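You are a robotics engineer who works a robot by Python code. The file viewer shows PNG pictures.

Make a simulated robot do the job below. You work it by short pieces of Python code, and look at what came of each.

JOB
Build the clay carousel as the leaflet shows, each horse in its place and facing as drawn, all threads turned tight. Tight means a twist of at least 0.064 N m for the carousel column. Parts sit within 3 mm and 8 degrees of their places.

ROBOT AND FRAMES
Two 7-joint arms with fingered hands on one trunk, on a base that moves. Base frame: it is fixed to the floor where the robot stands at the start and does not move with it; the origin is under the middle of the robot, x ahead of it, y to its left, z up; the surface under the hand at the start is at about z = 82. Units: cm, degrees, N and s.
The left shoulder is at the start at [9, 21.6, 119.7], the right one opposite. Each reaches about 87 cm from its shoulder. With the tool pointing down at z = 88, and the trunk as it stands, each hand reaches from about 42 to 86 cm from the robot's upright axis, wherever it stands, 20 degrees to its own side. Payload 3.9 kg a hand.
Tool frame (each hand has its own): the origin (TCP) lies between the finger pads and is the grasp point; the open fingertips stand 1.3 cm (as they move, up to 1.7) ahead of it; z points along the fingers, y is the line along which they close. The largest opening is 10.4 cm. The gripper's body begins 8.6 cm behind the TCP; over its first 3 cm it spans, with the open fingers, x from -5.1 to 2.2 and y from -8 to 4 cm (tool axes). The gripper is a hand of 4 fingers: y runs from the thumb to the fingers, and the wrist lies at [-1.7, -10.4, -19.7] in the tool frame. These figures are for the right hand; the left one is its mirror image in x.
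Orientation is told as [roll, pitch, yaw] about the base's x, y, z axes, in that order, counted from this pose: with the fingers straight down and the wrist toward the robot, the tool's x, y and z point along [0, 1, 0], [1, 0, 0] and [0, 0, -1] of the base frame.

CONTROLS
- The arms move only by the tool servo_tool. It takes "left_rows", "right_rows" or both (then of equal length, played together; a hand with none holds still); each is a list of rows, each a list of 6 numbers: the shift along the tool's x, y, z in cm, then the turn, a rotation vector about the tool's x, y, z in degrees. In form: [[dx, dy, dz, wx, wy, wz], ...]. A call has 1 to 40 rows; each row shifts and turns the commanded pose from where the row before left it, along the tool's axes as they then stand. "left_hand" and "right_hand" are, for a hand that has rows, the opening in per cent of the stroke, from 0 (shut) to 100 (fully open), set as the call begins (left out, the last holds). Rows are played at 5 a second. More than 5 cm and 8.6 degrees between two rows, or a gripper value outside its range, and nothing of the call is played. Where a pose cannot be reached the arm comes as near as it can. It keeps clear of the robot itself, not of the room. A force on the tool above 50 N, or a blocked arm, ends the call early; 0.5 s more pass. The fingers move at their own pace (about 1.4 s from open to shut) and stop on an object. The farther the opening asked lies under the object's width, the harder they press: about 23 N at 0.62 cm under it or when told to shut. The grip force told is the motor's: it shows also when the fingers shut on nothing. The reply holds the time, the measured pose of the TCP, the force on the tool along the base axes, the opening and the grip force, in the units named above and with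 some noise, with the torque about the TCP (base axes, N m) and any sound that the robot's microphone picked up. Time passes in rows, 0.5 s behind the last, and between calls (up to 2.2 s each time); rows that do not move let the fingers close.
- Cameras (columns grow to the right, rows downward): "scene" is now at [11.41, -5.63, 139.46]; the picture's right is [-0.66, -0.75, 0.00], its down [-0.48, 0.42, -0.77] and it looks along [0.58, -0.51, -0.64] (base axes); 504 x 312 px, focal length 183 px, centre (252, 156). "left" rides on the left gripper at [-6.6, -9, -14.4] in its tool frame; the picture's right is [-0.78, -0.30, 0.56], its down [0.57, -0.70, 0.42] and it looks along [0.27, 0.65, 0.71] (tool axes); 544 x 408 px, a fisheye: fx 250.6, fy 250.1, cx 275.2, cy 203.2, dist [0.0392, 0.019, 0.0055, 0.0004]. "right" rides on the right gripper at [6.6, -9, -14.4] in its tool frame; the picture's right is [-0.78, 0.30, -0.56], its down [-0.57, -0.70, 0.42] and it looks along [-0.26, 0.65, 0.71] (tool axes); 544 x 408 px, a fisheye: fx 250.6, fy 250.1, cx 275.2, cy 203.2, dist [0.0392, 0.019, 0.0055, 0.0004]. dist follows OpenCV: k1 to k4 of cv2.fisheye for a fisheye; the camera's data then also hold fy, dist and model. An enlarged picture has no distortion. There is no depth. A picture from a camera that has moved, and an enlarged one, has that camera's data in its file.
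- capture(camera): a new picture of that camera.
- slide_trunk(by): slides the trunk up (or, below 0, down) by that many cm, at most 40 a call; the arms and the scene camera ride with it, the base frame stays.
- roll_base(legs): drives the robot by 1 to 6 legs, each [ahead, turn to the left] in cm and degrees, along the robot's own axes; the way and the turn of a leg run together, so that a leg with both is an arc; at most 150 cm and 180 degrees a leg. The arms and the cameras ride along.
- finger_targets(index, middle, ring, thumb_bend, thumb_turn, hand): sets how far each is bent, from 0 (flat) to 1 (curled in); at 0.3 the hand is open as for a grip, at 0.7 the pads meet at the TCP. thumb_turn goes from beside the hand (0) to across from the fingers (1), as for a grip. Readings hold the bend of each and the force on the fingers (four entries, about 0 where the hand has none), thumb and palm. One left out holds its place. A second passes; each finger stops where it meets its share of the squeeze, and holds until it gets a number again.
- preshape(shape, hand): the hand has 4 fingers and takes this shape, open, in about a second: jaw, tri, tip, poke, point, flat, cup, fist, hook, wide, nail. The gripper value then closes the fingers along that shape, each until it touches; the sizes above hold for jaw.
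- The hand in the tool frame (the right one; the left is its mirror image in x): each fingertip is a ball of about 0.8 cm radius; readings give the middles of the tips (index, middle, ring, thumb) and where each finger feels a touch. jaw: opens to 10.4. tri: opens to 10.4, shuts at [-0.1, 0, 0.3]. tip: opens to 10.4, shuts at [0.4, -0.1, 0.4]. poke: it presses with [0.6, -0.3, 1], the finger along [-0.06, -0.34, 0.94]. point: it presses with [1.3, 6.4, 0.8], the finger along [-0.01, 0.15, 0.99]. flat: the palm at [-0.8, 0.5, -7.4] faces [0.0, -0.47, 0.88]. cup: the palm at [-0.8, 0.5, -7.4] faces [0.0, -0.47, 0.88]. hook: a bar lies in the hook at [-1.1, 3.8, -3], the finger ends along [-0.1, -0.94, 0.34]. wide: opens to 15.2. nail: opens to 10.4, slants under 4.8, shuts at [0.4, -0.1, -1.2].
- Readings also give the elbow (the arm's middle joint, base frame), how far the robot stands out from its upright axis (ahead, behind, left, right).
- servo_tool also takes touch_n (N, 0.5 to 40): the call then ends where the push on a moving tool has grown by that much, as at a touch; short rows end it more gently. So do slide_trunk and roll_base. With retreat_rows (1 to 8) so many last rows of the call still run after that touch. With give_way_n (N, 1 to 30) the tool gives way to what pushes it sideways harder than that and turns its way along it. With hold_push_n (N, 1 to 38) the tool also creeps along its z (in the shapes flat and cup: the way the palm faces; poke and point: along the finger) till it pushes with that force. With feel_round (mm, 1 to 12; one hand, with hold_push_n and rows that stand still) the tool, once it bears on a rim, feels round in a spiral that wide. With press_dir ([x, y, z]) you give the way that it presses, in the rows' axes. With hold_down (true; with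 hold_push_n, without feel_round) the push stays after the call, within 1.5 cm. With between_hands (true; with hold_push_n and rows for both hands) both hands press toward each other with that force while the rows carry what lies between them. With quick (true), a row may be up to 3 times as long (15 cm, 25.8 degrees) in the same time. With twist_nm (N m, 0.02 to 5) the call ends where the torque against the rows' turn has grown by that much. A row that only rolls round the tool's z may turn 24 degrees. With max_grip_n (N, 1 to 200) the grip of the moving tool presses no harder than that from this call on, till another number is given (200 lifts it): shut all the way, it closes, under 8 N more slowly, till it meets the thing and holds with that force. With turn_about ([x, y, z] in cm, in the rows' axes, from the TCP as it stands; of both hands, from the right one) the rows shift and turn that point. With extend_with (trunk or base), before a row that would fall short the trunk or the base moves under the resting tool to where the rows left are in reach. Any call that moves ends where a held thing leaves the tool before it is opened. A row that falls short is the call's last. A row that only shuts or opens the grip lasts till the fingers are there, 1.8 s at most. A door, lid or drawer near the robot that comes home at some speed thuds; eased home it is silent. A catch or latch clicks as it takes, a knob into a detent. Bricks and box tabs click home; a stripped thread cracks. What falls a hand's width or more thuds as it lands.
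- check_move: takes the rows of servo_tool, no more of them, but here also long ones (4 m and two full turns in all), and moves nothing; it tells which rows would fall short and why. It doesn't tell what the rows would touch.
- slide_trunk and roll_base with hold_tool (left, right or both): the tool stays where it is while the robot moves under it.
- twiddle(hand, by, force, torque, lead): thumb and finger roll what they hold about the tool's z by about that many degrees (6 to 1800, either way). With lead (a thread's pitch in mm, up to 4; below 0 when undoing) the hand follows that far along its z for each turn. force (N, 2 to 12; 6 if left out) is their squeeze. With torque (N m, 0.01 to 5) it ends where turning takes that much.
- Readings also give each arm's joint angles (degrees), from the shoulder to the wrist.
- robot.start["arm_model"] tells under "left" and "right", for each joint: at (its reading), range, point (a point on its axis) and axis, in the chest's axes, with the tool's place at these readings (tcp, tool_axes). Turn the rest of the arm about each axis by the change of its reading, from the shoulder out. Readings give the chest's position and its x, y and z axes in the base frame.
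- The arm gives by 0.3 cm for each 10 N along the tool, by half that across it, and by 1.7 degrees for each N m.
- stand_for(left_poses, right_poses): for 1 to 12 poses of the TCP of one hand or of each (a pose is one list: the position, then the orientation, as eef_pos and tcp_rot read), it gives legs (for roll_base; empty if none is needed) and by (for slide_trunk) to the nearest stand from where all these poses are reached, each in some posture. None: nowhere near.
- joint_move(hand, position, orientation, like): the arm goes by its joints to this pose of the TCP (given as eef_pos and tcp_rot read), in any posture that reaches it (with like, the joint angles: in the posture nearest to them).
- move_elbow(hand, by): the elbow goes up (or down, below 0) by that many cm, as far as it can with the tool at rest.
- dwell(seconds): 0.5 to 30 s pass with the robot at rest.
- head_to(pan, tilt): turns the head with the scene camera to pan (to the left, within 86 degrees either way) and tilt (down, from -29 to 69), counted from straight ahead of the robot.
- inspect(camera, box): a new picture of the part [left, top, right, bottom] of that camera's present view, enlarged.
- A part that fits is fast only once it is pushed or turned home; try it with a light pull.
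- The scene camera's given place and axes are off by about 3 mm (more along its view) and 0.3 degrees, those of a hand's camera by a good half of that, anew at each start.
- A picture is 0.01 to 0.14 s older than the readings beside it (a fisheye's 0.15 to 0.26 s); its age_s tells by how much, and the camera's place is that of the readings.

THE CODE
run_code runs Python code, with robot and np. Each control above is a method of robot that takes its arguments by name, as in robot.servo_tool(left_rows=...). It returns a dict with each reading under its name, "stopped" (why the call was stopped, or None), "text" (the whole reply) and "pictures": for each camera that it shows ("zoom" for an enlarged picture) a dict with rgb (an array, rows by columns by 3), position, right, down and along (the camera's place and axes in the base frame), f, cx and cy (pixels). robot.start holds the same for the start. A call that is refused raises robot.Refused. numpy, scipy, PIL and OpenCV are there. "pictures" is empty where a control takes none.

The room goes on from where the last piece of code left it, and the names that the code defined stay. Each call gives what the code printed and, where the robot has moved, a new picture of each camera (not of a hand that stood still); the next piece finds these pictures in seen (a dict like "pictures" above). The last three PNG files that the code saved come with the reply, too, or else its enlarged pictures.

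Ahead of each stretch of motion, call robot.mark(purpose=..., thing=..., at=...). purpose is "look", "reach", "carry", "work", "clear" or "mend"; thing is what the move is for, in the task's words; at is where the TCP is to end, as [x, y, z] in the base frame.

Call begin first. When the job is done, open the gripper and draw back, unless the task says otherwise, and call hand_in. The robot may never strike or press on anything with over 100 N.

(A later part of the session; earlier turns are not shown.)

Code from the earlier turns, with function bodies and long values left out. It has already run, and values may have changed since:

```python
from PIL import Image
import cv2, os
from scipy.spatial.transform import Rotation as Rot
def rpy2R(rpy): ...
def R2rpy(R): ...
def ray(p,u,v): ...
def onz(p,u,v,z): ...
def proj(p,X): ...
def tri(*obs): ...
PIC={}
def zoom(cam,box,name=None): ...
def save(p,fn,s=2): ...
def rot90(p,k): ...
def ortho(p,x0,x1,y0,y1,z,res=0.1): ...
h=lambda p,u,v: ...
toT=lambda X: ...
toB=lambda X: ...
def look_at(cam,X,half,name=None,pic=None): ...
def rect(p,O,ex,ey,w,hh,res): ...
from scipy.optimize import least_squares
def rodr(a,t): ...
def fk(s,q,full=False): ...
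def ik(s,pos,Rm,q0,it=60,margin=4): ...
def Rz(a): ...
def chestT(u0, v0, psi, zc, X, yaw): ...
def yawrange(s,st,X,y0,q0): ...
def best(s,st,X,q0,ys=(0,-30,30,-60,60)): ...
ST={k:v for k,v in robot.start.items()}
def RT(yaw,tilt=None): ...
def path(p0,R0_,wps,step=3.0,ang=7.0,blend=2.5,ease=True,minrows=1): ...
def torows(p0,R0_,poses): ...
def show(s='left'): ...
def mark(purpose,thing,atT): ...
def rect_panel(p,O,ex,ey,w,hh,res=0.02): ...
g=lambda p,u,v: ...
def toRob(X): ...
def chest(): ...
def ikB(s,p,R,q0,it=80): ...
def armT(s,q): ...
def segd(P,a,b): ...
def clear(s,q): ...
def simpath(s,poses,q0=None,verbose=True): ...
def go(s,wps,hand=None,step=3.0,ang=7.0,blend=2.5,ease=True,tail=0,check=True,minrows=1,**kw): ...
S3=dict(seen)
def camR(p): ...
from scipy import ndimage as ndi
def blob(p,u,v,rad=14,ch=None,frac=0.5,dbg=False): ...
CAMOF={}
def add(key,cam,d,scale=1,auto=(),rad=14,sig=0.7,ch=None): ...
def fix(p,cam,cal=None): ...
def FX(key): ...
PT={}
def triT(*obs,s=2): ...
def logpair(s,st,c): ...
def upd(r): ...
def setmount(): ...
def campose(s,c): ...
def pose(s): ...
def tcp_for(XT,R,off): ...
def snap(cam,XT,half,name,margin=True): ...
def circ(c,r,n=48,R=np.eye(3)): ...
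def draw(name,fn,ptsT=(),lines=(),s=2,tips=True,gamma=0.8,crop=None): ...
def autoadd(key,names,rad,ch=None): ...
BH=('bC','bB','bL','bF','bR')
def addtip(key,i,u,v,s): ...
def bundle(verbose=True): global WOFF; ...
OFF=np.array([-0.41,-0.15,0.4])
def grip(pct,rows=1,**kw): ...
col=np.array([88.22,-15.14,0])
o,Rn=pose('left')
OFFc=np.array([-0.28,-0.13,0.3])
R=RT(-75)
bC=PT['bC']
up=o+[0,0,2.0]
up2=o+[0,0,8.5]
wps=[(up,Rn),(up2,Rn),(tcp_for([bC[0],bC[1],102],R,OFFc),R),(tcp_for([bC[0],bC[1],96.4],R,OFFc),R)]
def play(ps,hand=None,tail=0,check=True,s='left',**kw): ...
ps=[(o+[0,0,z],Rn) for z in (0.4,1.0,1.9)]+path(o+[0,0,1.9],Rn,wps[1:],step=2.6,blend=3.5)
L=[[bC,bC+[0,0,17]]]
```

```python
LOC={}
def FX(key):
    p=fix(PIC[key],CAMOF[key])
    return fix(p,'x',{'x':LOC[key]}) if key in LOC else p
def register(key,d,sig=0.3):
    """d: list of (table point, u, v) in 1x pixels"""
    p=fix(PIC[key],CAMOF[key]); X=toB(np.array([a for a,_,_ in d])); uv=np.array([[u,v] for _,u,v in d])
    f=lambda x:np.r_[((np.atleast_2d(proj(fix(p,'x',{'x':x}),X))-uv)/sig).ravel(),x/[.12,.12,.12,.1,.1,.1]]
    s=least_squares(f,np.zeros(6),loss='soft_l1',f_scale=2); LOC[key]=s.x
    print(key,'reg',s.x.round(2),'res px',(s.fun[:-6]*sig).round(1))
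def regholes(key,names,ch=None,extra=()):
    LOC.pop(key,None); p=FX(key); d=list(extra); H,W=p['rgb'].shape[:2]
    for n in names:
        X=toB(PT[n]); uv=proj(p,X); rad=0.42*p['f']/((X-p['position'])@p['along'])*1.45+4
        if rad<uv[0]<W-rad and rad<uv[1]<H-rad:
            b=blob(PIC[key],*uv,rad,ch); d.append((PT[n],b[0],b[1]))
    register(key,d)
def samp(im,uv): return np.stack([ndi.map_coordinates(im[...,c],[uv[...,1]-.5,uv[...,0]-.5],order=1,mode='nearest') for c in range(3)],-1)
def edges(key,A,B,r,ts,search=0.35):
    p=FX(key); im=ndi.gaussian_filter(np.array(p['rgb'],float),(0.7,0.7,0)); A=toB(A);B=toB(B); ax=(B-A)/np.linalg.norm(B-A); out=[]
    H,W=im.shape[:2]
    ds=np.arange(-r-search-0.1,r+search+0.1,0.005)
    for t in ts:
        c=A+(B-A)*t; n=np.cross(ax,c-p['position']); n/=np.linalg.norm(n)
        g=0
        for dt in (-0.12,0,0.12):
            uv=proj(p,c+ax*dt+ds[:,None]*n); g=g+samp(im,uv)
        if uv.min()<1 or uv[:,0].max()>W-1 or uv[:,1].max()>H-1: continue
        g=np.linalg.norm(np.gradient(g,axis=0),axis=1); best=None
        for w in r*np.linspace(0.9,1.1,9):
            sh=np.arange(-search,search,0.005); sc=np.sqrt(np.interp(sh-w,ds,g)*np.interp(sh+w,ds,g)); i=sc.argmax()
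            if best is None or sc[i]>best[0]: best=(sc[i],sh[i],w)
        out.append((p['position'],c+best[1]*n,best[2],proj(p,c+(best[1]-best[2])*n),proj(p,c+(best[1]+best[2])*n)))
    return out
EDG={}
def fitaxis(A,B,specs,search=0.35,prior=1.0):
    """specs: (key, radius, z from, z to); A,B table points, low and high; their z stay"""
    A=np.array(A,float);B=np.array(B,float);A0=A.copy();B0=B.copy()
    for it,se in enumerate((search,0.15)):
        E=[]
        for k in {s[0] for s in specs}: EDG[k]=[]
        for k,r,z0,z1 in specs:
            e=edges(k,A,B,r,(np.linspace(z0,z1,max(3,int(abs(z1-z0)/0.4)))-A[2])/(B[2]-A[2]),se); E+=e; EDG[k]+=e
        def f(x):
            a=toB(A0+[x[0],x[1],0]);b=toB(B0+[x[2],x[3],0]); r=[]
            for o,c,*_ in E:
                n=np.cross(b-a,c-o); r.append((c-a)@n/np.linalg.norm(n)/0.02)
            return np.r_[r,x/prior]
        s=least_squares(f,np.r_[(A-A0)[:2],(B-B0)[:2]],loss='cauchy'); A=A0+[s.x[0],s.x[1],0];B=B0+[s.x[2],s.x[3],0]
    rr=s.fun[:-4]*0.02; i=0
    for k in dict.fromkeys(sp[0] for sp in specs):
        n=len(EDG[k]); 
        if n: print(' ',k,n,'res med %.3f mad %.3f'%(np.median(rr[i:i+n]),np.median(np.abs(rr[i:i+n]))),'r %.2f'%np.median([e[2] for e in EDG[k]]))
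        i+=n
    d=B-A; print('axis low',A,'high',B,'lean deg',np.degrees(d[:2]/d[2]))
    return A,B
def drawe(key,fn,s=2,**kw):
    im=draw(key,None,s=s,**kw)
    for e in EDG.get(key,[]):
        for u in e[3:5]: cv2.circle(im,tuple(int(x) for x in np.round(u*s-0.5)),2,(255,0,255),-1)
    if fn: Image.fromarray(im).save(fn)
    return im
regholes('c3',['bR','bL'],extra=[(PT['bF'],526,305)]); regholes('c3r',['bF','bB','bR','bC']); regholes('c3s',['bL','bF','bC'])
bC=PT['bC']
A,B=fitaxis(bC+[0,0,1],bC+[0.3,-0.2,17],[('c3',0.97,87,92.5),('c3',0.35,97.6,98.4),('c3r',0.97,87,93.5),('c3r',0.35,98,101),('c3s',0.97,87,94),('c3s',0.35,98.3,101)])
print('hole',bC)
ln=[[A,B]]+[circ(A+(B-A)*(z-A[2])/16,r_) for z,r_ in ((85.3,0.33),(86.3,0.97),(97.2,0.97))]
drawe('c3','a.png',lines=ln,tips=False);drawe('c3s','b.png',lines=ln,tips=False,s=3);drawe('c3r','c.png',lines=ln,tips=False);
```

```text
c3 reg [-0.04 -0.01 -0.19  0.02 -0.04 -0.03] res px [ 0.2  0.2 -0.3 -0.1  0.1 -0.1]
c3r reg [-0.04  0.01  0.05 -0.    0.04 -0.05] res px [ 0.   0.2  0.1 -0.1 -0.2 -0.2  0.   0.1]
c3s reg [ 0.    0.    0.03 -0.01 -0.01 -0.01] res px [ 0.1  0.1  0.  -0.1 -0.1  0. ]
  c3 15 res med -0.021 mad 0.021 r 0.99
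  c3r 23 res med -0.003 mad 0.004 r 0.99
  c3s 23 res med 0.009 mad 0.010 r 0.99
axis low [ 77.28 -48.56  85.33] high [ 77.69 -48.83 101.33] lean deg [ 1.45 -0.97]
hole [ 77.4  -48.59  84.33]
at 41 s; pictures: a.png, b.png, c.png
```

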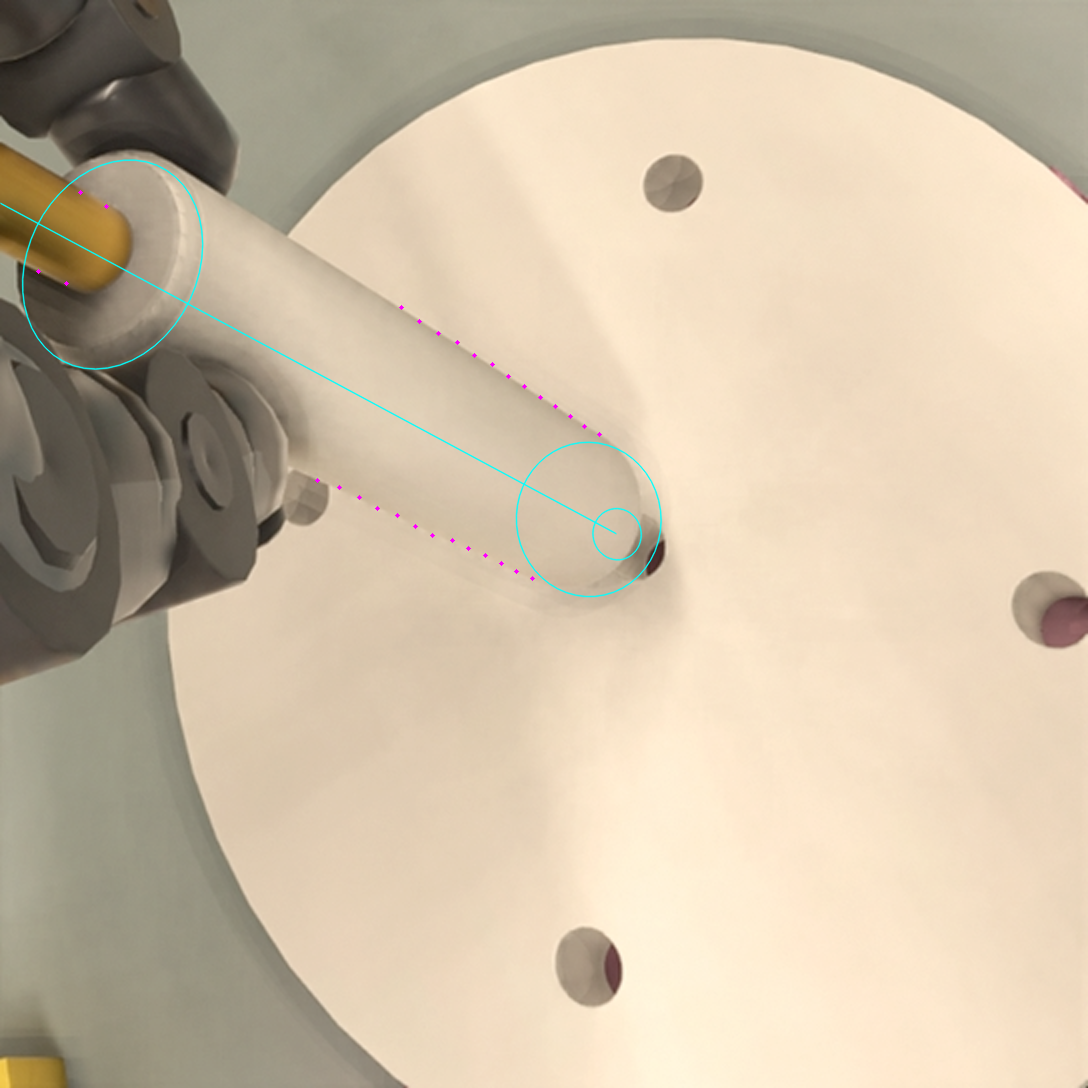

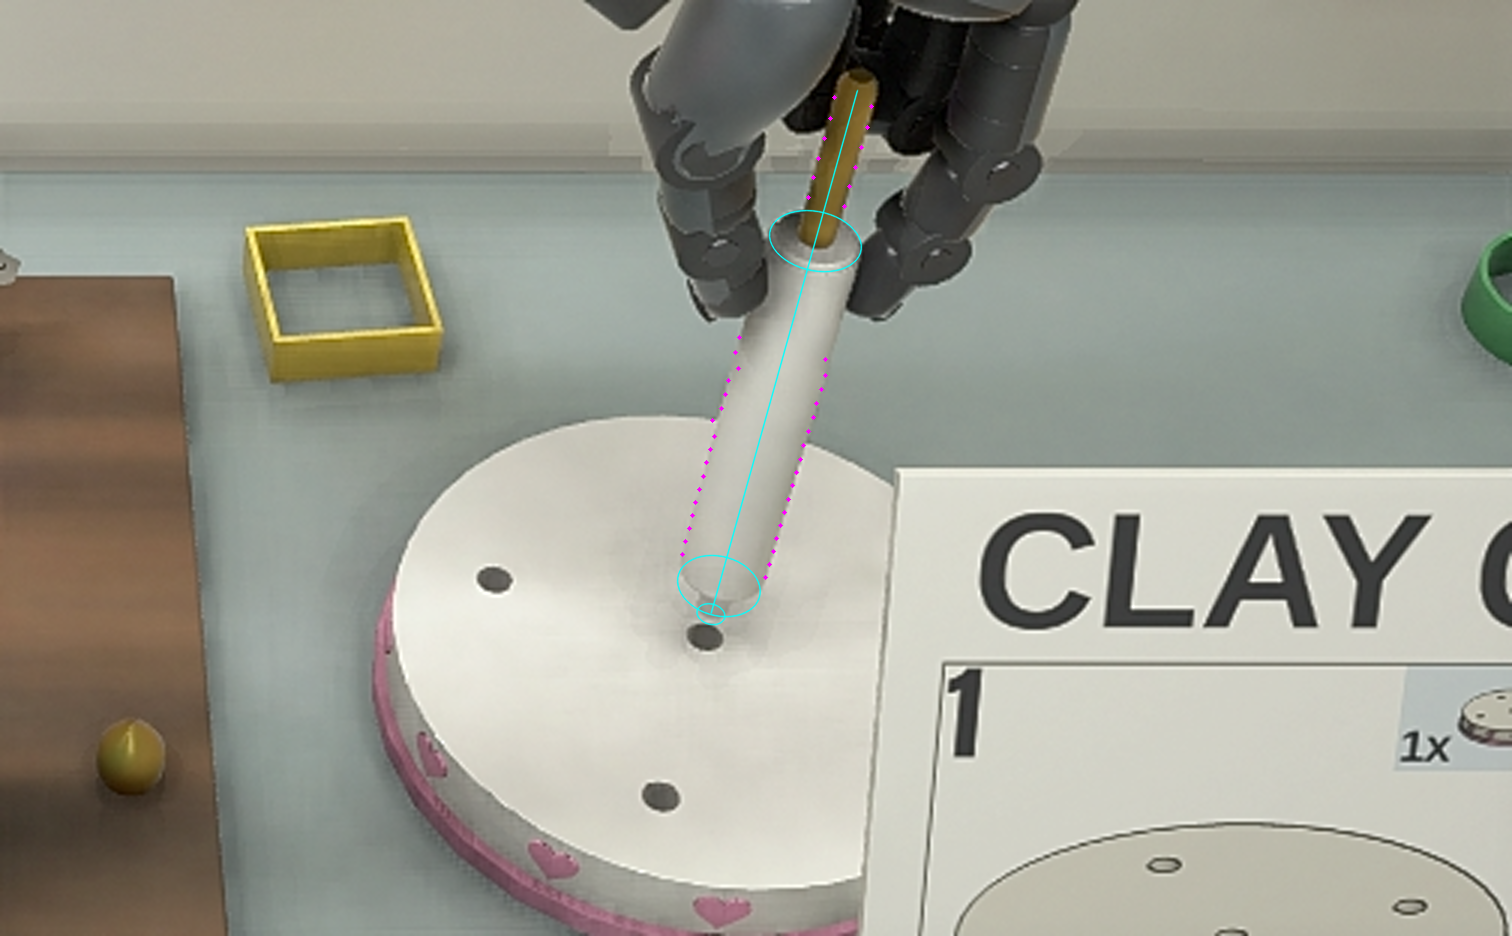

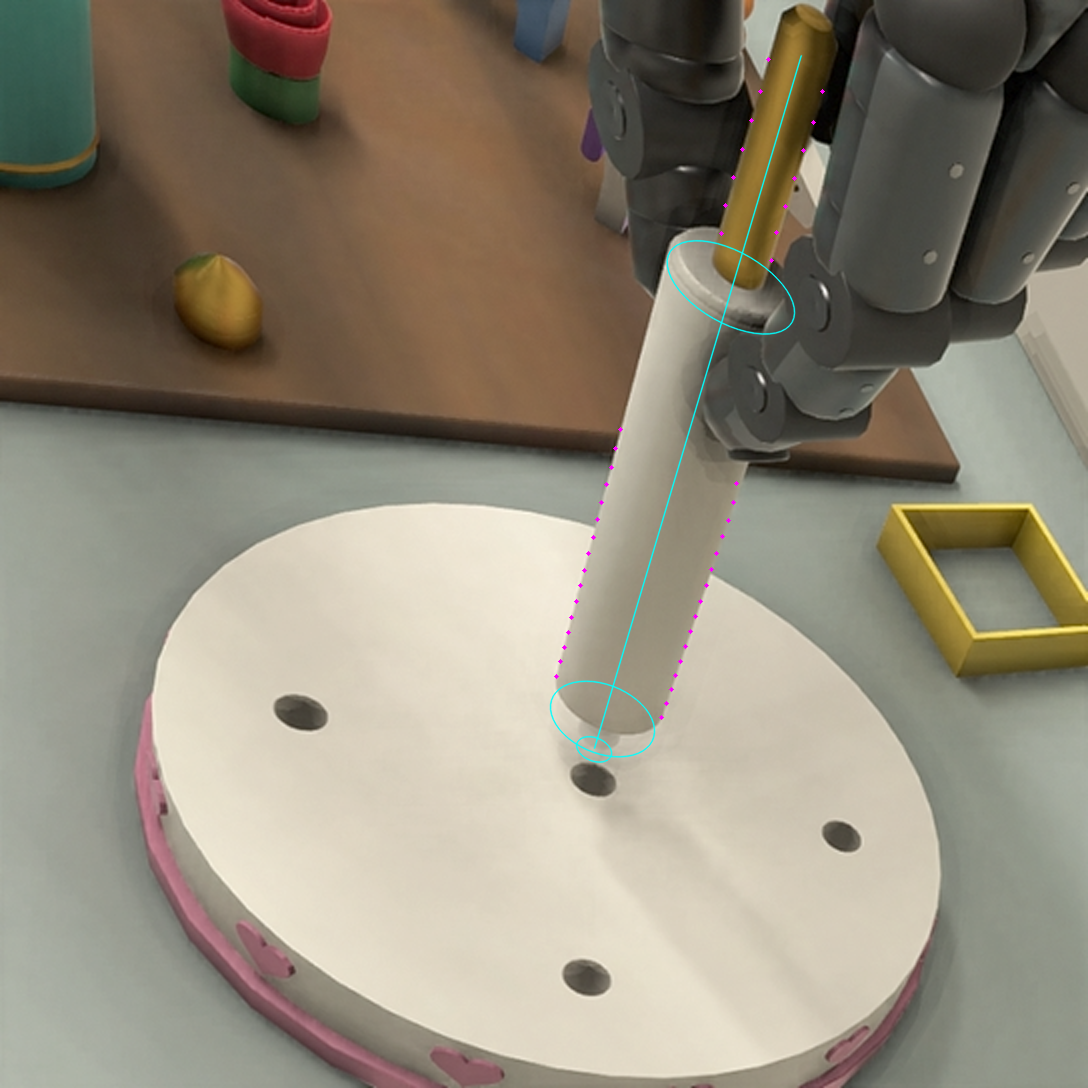

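```python
def aligned(A,B,xy,dz,zref=None,lean=True):
    """hand pose that puts the held axis A-B upright through table xy, shifted by dz"""
    o,R=pose('left'); a=toB(A);b=toB(B); d=(b-a)/np.linalg.norm(b-a)
    if zref is not None: a=a+d*(zref-a[2])/d[2]
    w=np.cross(d,[0,0,1.]) if lean else np.zeros(3); Q=Rot.from_rotvec(w).as_matrix()
    t=toB([xy[0],xy[1],a[2]+dz]); return t+Q@(o-a),Q@R
def lin(p1,R1,n):
    o,R=pose('left'); w=Rot.from_matrix(R.T@R1).as_rotvec()
    return [(o+(p1-o)*t,R@Rot.from_rotvec(w*t).as_matrix()) for t in np.arange(1,n+1)/n]
mark('carry','carousel column',[77.5,-48.6,95.6])
r=play(lin(*aligned(A,B,bC,-1.05,85.75),3),tail=2)
def three(nm,X,hl=60,hr=55,hs=42):
    snap('left',X,hl,nm); snap('scene',X,hs,nm+'s'); snap('right',X,hr,nm+'r')
three('c4',bC+[0,0,5])
regholes('c4',['bR','bL']); regholes('c4r',['bF','bB','bR']); regholes('c4s',['bL','bF'])
A,B=fitaxis(bC+[0,0,0.4],bC+[0,0,16.4],[('c4',0.99,86.5,91.5),('c4',0.35,96.6,97.4),('c4r',0.99,86.5,92.5),('c4r',0.35,97,100),('c4s',0.99,86.5,93),('c4s',0.35,97.3,100)])
print(bC)
drawe('c4r','a.png',lines=[[bC,bC+[0,0,17]]],tips=False);
```

```text
left t=42.0 T [ 77.63 -48.57  95.68] rpyT [  0.65  -1.5  -75.04] w 1.43 gf 11.7 F [0.9, 0.8, -1.3] M [0.01, -0.01, -0.01] stop: None
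c4 reg [-0.    0.09  0.01 -0.02  0.01  0.04] res px [ 0.  0. -0. -0.]
c4r reg [-0.03  0.01  0.04 -0.    0.05 -0.05] res px [ 0.   0.2  0.1 -0.1 -0.2 -0.1]
c4s reg [-0.   -0.01  0.02  0.   -0.   -0.01] res px [ 0.   0.1 -0.  -0.1]
  c4 15 res med -0.025 mad 0.025 r 1.01
  c4r 22 res med -0.002 mad 0.005 r 0.99
  c4s 22 res med 0.009 mad 0.010 r 0.99
axis low [ 77.35 -48.54  84.73] high [ 77.42 -48.48 100.73] lean deg [0.23 0.2 ]
[ 77.4  -48.59  84.33]
at 42 s; pictures: scene, left, a.png
```

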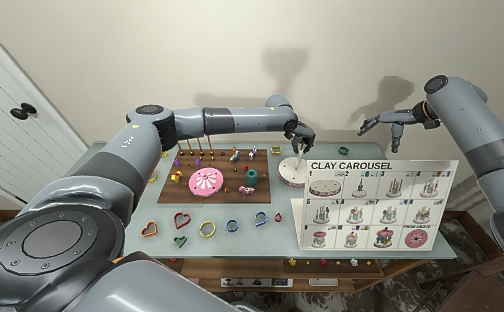

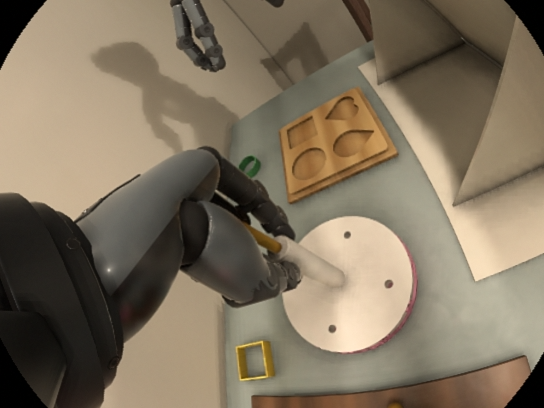

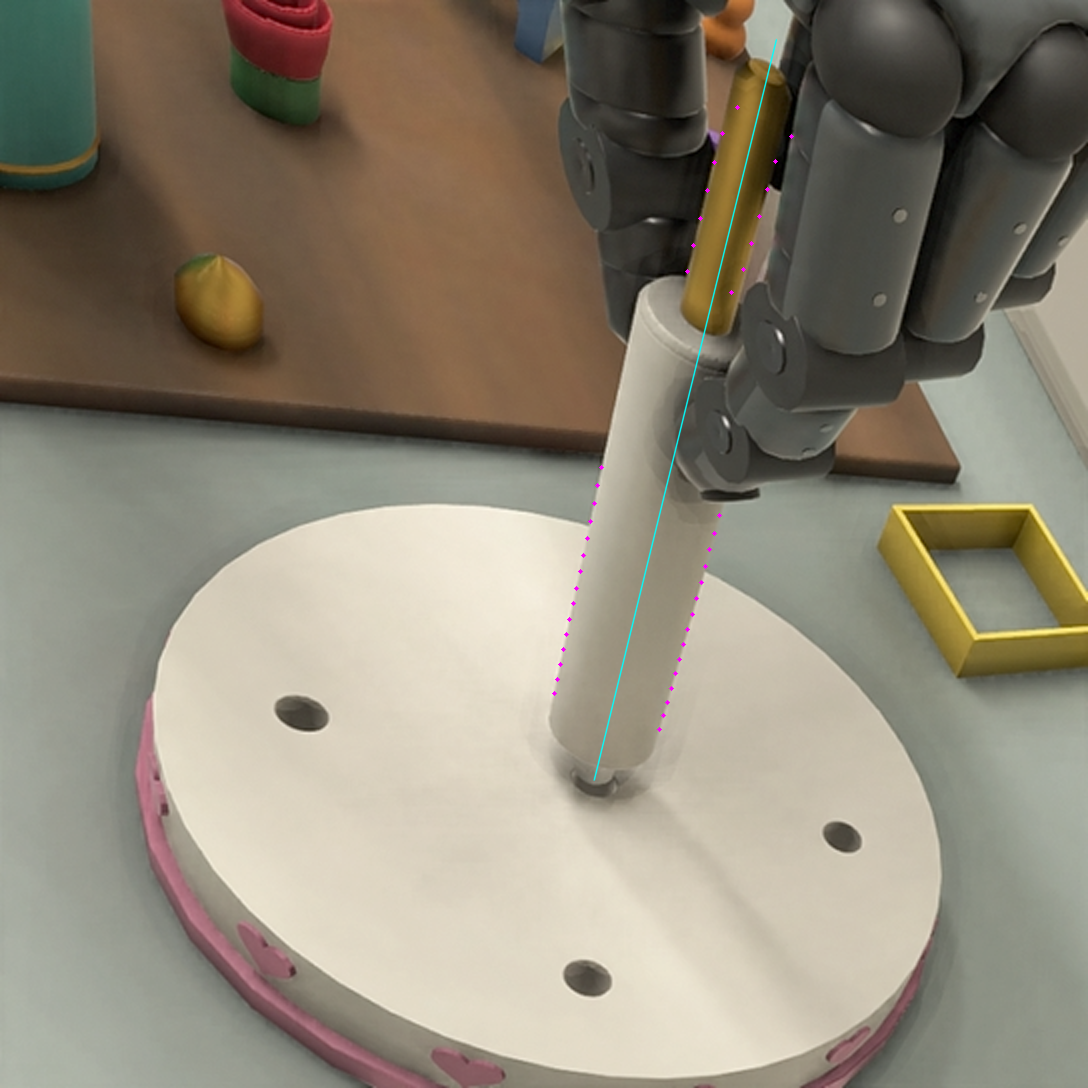

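```python
p1,R1=aligned(A,B,bC,-0.2,84.7,lean=False)
ps=[(p1-[0,0,0.14*i],R1) for i in range(11)]
mark('work','carousel column',[77.5,-48.6,94.2])
r=play(ps,touch_n=2.5)
three('c5',bC+[0,0,5])
regholes('c5r',['bF','bB','bR']); regholes('c5s',['bL','bF'])
print(ST['left_fingertips'],ST['left_finger forces'])
ln=[[bC,bC+[0,0,17]]]+[circ(bC+[0,0,z],0.99) for z in (0,0.5,1.0,10.5,11)]
drawe('c5r','a.png',lines=ln,tips=False);drawe('c5s','b.png',lines=ln[:1],tips=False,s=3);
```

```text
left t=44.7 T [ 77.73 -48.59  94.39] rpyT [  0.54  -1.61 -75.13] w 1.48 gf 11.9 F [-0.6, -0.4, 0.0] M [0.0, 0.03, 0.02] stop: stopped in row 11 (left hand): the force on the tool changed by as much as was asked; the commanded pose now lies on the row's line, as far along as the tool got
["stopped in row 11 (left hand): the force on the tool changed by as much as was asked; the commanded pose now lies on the row's line, as far along as the tool got"]
c5r reg [-0.03  0.02  0.07 -0.01  0.05 -0.05] res px [ 0.   0.2  0.1 -0.1 -0.2 -0.1]
c5s reg [ 0.   -0.01  0.02 -0.01 -0.   -0.01] res px [ 0.   0.1 -0.  -0.1]
[[-0.78, 1.33, 0.33], [1.16, -0.19, -5.8], [2.98, -0.58, -6.35], [-0.05, -1.54, 0.24]] [12.2, 0.0, 0.0, 0.0, 12.1, 0.0]
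at 45 s; pictures: scene, left, a.png, b.png
```

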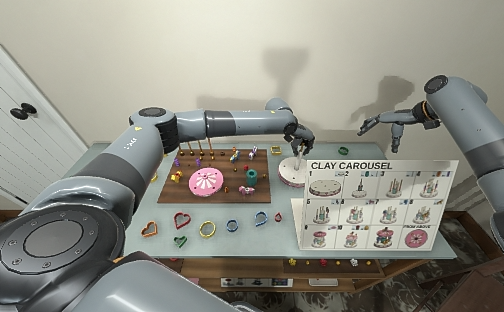

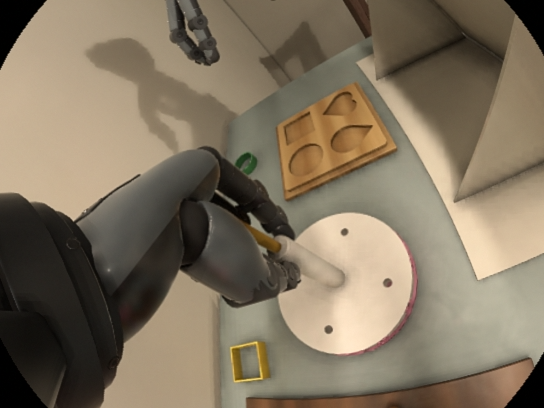

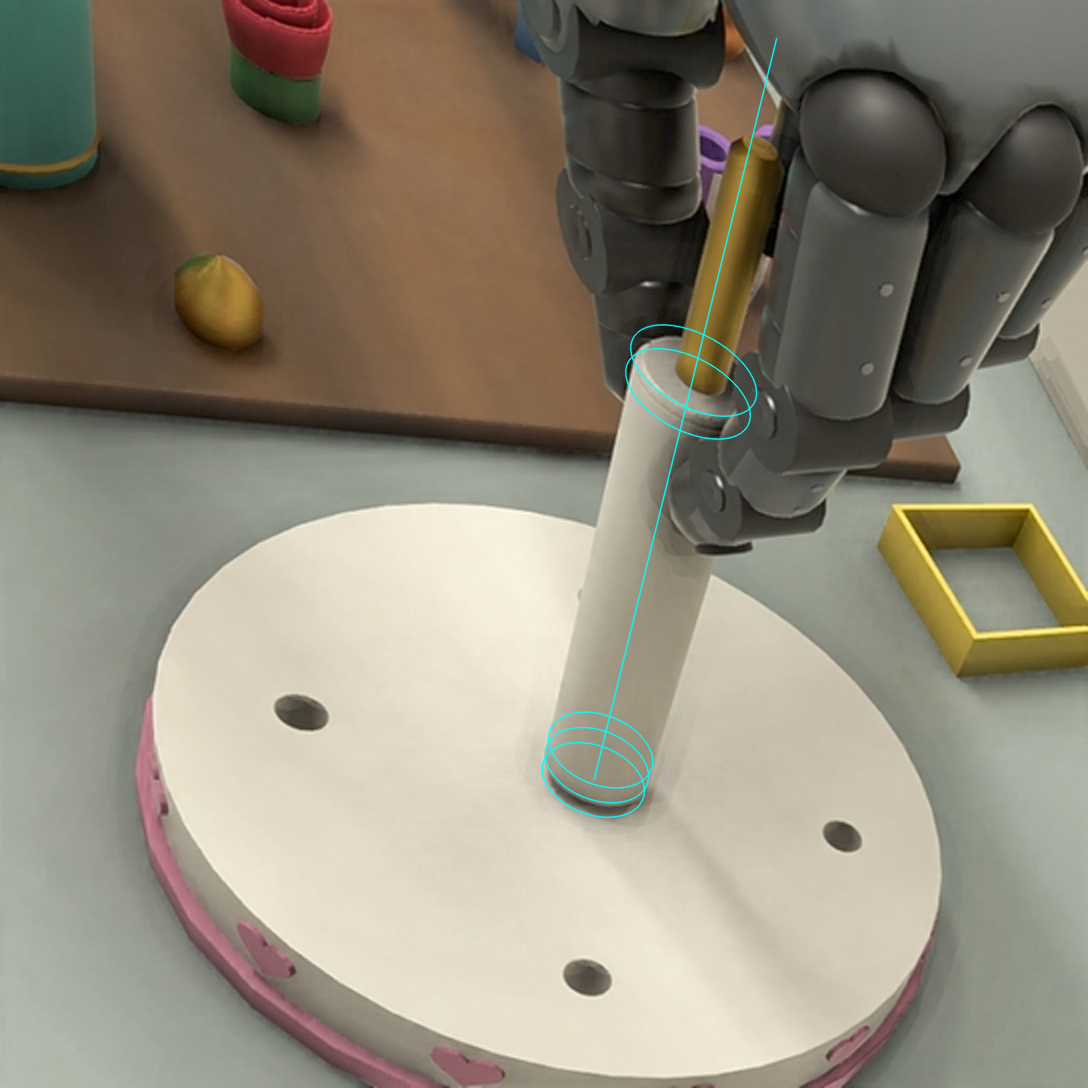

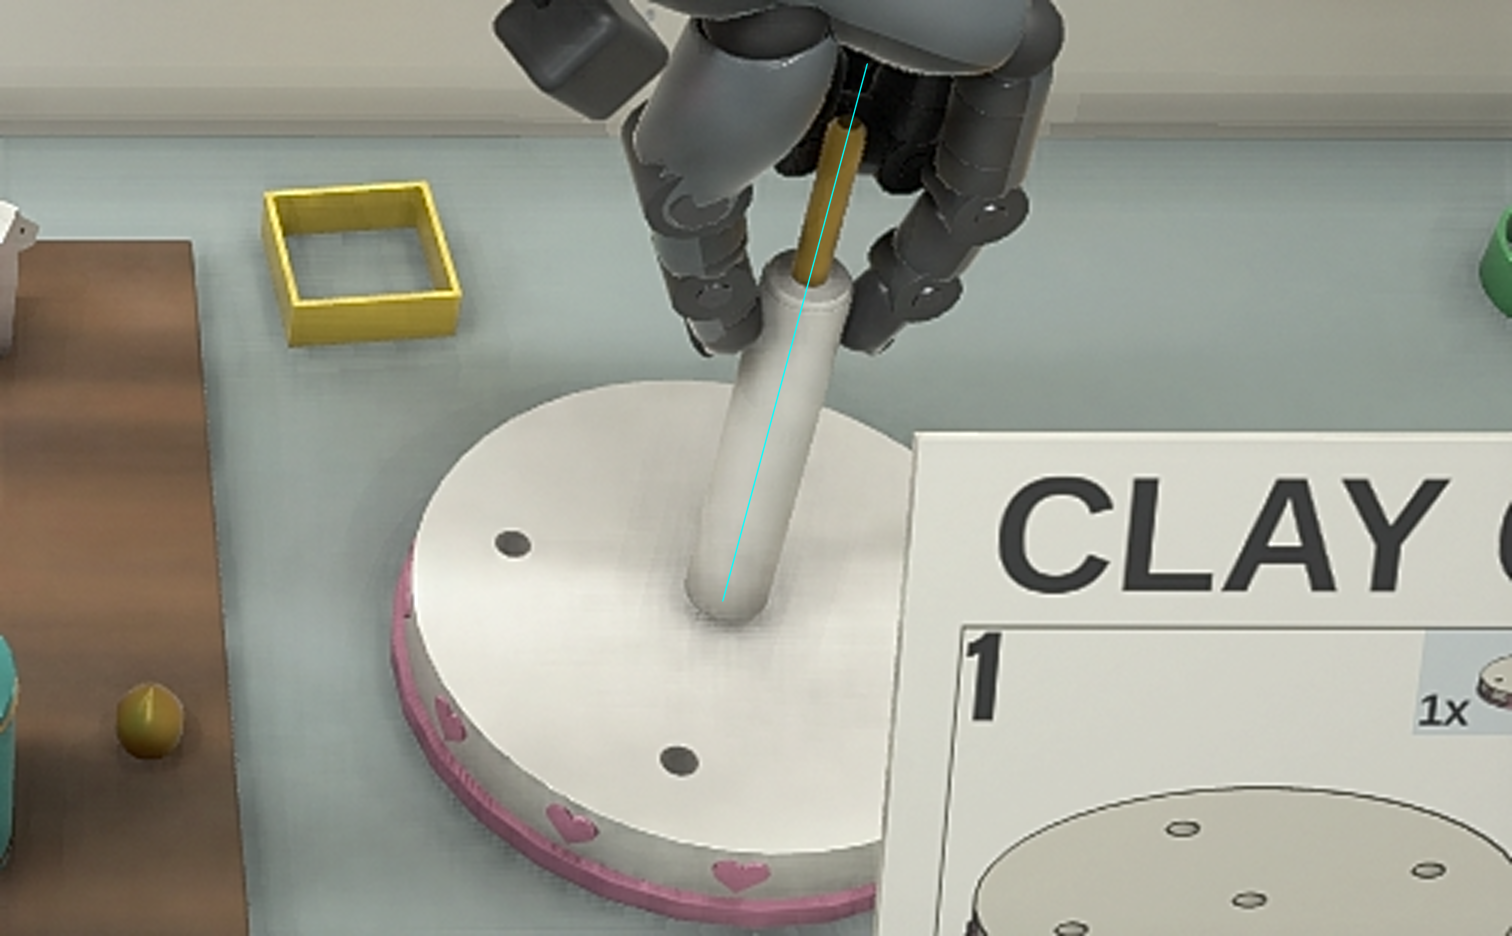

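```python
def extra(r): return [l for l in r['text'].split('\n') if not any(l.startswith(k) for k in ('clock','left_','right_','trunk','robot x','stands','chest','head','left joints','right joints','stops so'))]
snap('right',bC+[0,0,1.5],45,'g0'); snap('right',bC+[0,0,13],45,'g0t')
mark('work','carousel column',[77.7,-48.6,94.1])
r=upd(robot.twiddle(hand='left',by=720,force=8,torque=0.05,lead=1.5)); show(); print(extra(r)); print(ST['left_fingertips'])
snap('right',bC+[0,0,1.5],45,'g1'); snap('right',bC+[0,0,13],45,'g1t')
H_=[PT[n] for n in BH]
save(np.vstack([np.hstack([draw('g0',None,H_,s=1.2,tips=False),draw('g1',None,H_,s=1.2,tips=False)]),np.hstack([draw('g0t',None,[bC+[0,0,15]],s=1.2,tips=False),draw('g1t',None,[bC+[0,0,15]],s=1.2,tips=False)])]),'a.png',1)
```

```text
left t=112.9 T [ 77.24 -48.67  94.41] rpyT [  -1.19   -2.2  -105.24] w 1.9 gf 0.0 F [1.6, -2.6, 0.0] M [0.05, 0.1, 0.02] stop: None
['fingers rolled: 690.0', 'strokes: 8']
[[-0.82, 1.66, 0.36], [1.1, -0.21, -5.68], [2.98, -0.58, -6.35], [0.1, -1.9, 0.25]]
at 113 s; pictures: scene, left, a.png
```

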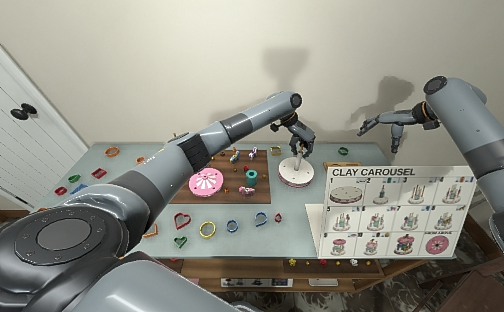

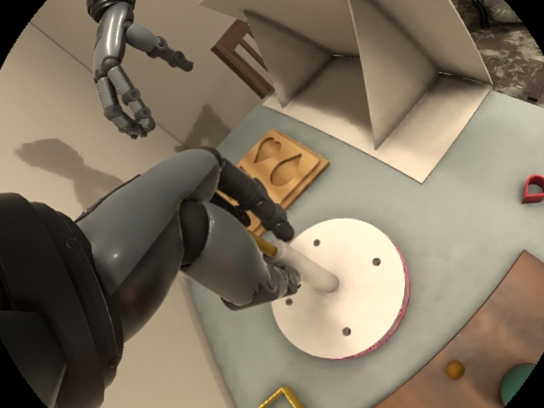

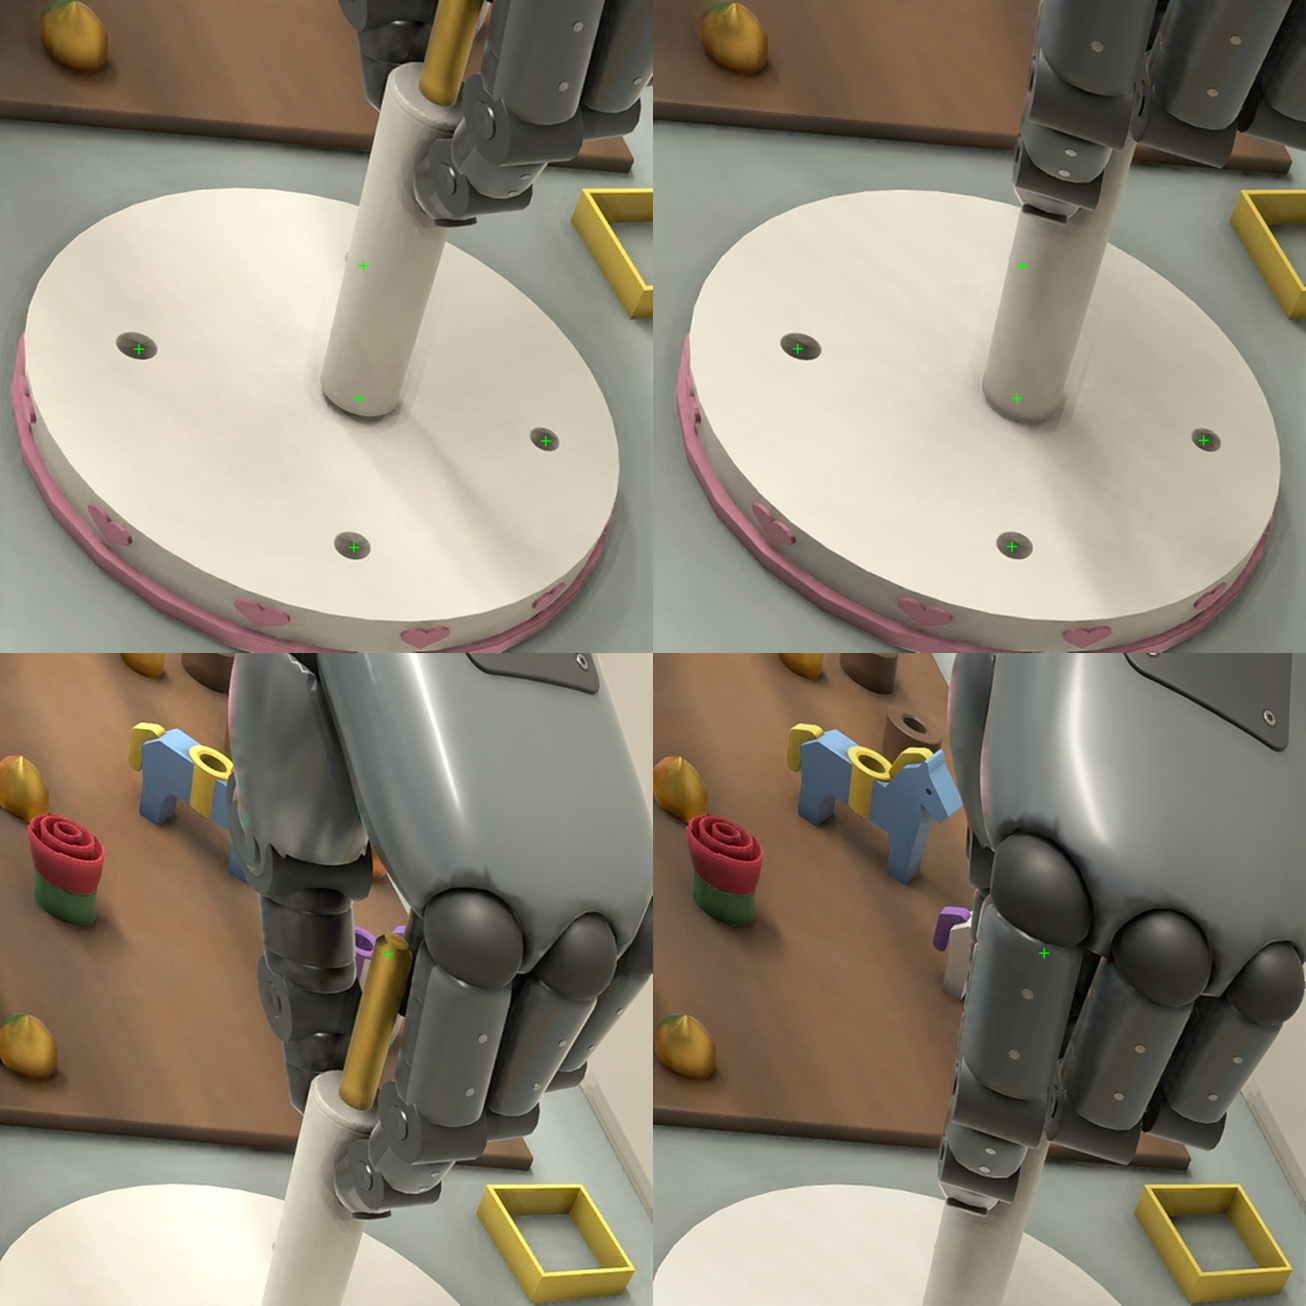

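```python
print(r['text'])
S5=dict(seen)
zoom('scene',[290,150,480,270],'leaf5'); CAMOF['leaf5']='scene'
save(PIC['leaf5'],'a.png',3)
im=S3['scene']['rgb'][140:280,280:490]; im2=S5['scene']['rgb'][140:280,280:490]
save(np.vstack([im,im2]),'b.png',5)
q=ST['left_joint angles']; print({k:v.round(1) for k,v in armT('left',q).items()},clear('left',q))
```

```text
clock: 112.9
left_eef_pos: [49.52, -76.84, 94.54]
left_tcp_rot: [-1.2, -2.2, -130.2]
left_contact_force: [1.6, -2.6, 0.0]
left_mean force: [2.34, -1.09, -0.19]
left_moment: [0.05, 0.1, 0.02]
left_grip_width: 1.9
left_grip_force: 0.0
left_shape: tip
left_bend: [0.63, 1.0, 1.0, 0.62, 1.0]
left_finger forces: [0.1, 2.5, 0.0, 0.1, 0.1, 0.1]
left_fingertips: [[-0.82, 1.66, 0.36], [1.1, -0.21, -5.68], [2.98, -0.58, -6.35], [0.1, -1.9, 0.25]]
left_touch: [-, [0.45, 0.1, -3.91], -, -]
left_joint angles: [60.2, 30.1, -42.6, 62.6, 89.6, -71.9, -51.0]
left_elbow: [45.64, -36.47, 114.28]
right_eef_pos: [36.79, -98.55, 103.08]
right_tcp_rot: [0.0, 0.2, 10.3]
right_contact_force: [-0.1, -0.5, -0.9]
right_mean force: [0.07, -0.08, -0.02]
right_moment: [-0.01, -0.03, 0.02]
right_grip_width: 10.36
right_grip_force: 0.0
right_shape: jaw
right_bend: [0.3, 0.3, 0.3, 0.3, 0.98]
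right_finger forces: [0.1, 0.0, 0.0, 0.0, 0.0, 0.1]
right_fingertips: [[1.18, 5.92, 0.31], [-1.08, 6.03, 0.4], [-3.5, 6.0, -0.01], [0.03, -6.03, 0.1]]
right_joint angles: [71.0, 33.9, -39.0, 46.1, 85.1, -73.0, -42.4]
right_elbow: [1.42, -77.56, 120.47]
trunk travel left (down, up): [-68.7, 25.3]
robot x, y, heading: [0.84, -30.34, -48.9]
stands out: [82.9, 24.4, 38.0, 37.7]
chest position: [0.34, -30.2, 123.71]
chest axes: [[0.6588, -0.7523, -0.0007], [0.7523, 0.6588, -0.0002], [0.0006, -0.0004, 1.0]]
head pan, tilt: [24.0, 45.0]
stops so far: 1
fingers rolled: 690.0
strokes: 8
{'sh': array([ 30. , -10.6, 124.7]), 'el': array([ 56.9, -13.8, 114.2]), 'j56': array([ 77.6, -40.9, 116.9]), 'wr': array([ 82.2, -38.4, 113.8]), 'hb': array([ 79.7, -45.8, 104.4]), 'cam': array([ 73.7, -37.7, 108.7]), 'tcp': array([ 77.3, -48.6,  94.6]), 'th': array([ 78.7, -43.7,  97.4]), 'fi': array([ 77.2, -53.7,  97.7])} {'up': np.float64(23.658131561553354), 'fore': np.float64(11.570817794642682), 'wr': np.float64(14.361679316192138), 'hand': np.float64(15.487782262658122), 'cam': np.float64(12.037055558449715), 'fing': np.float64(17.223273319275165)}
at 113 s; pictures: a.png, b.png
```

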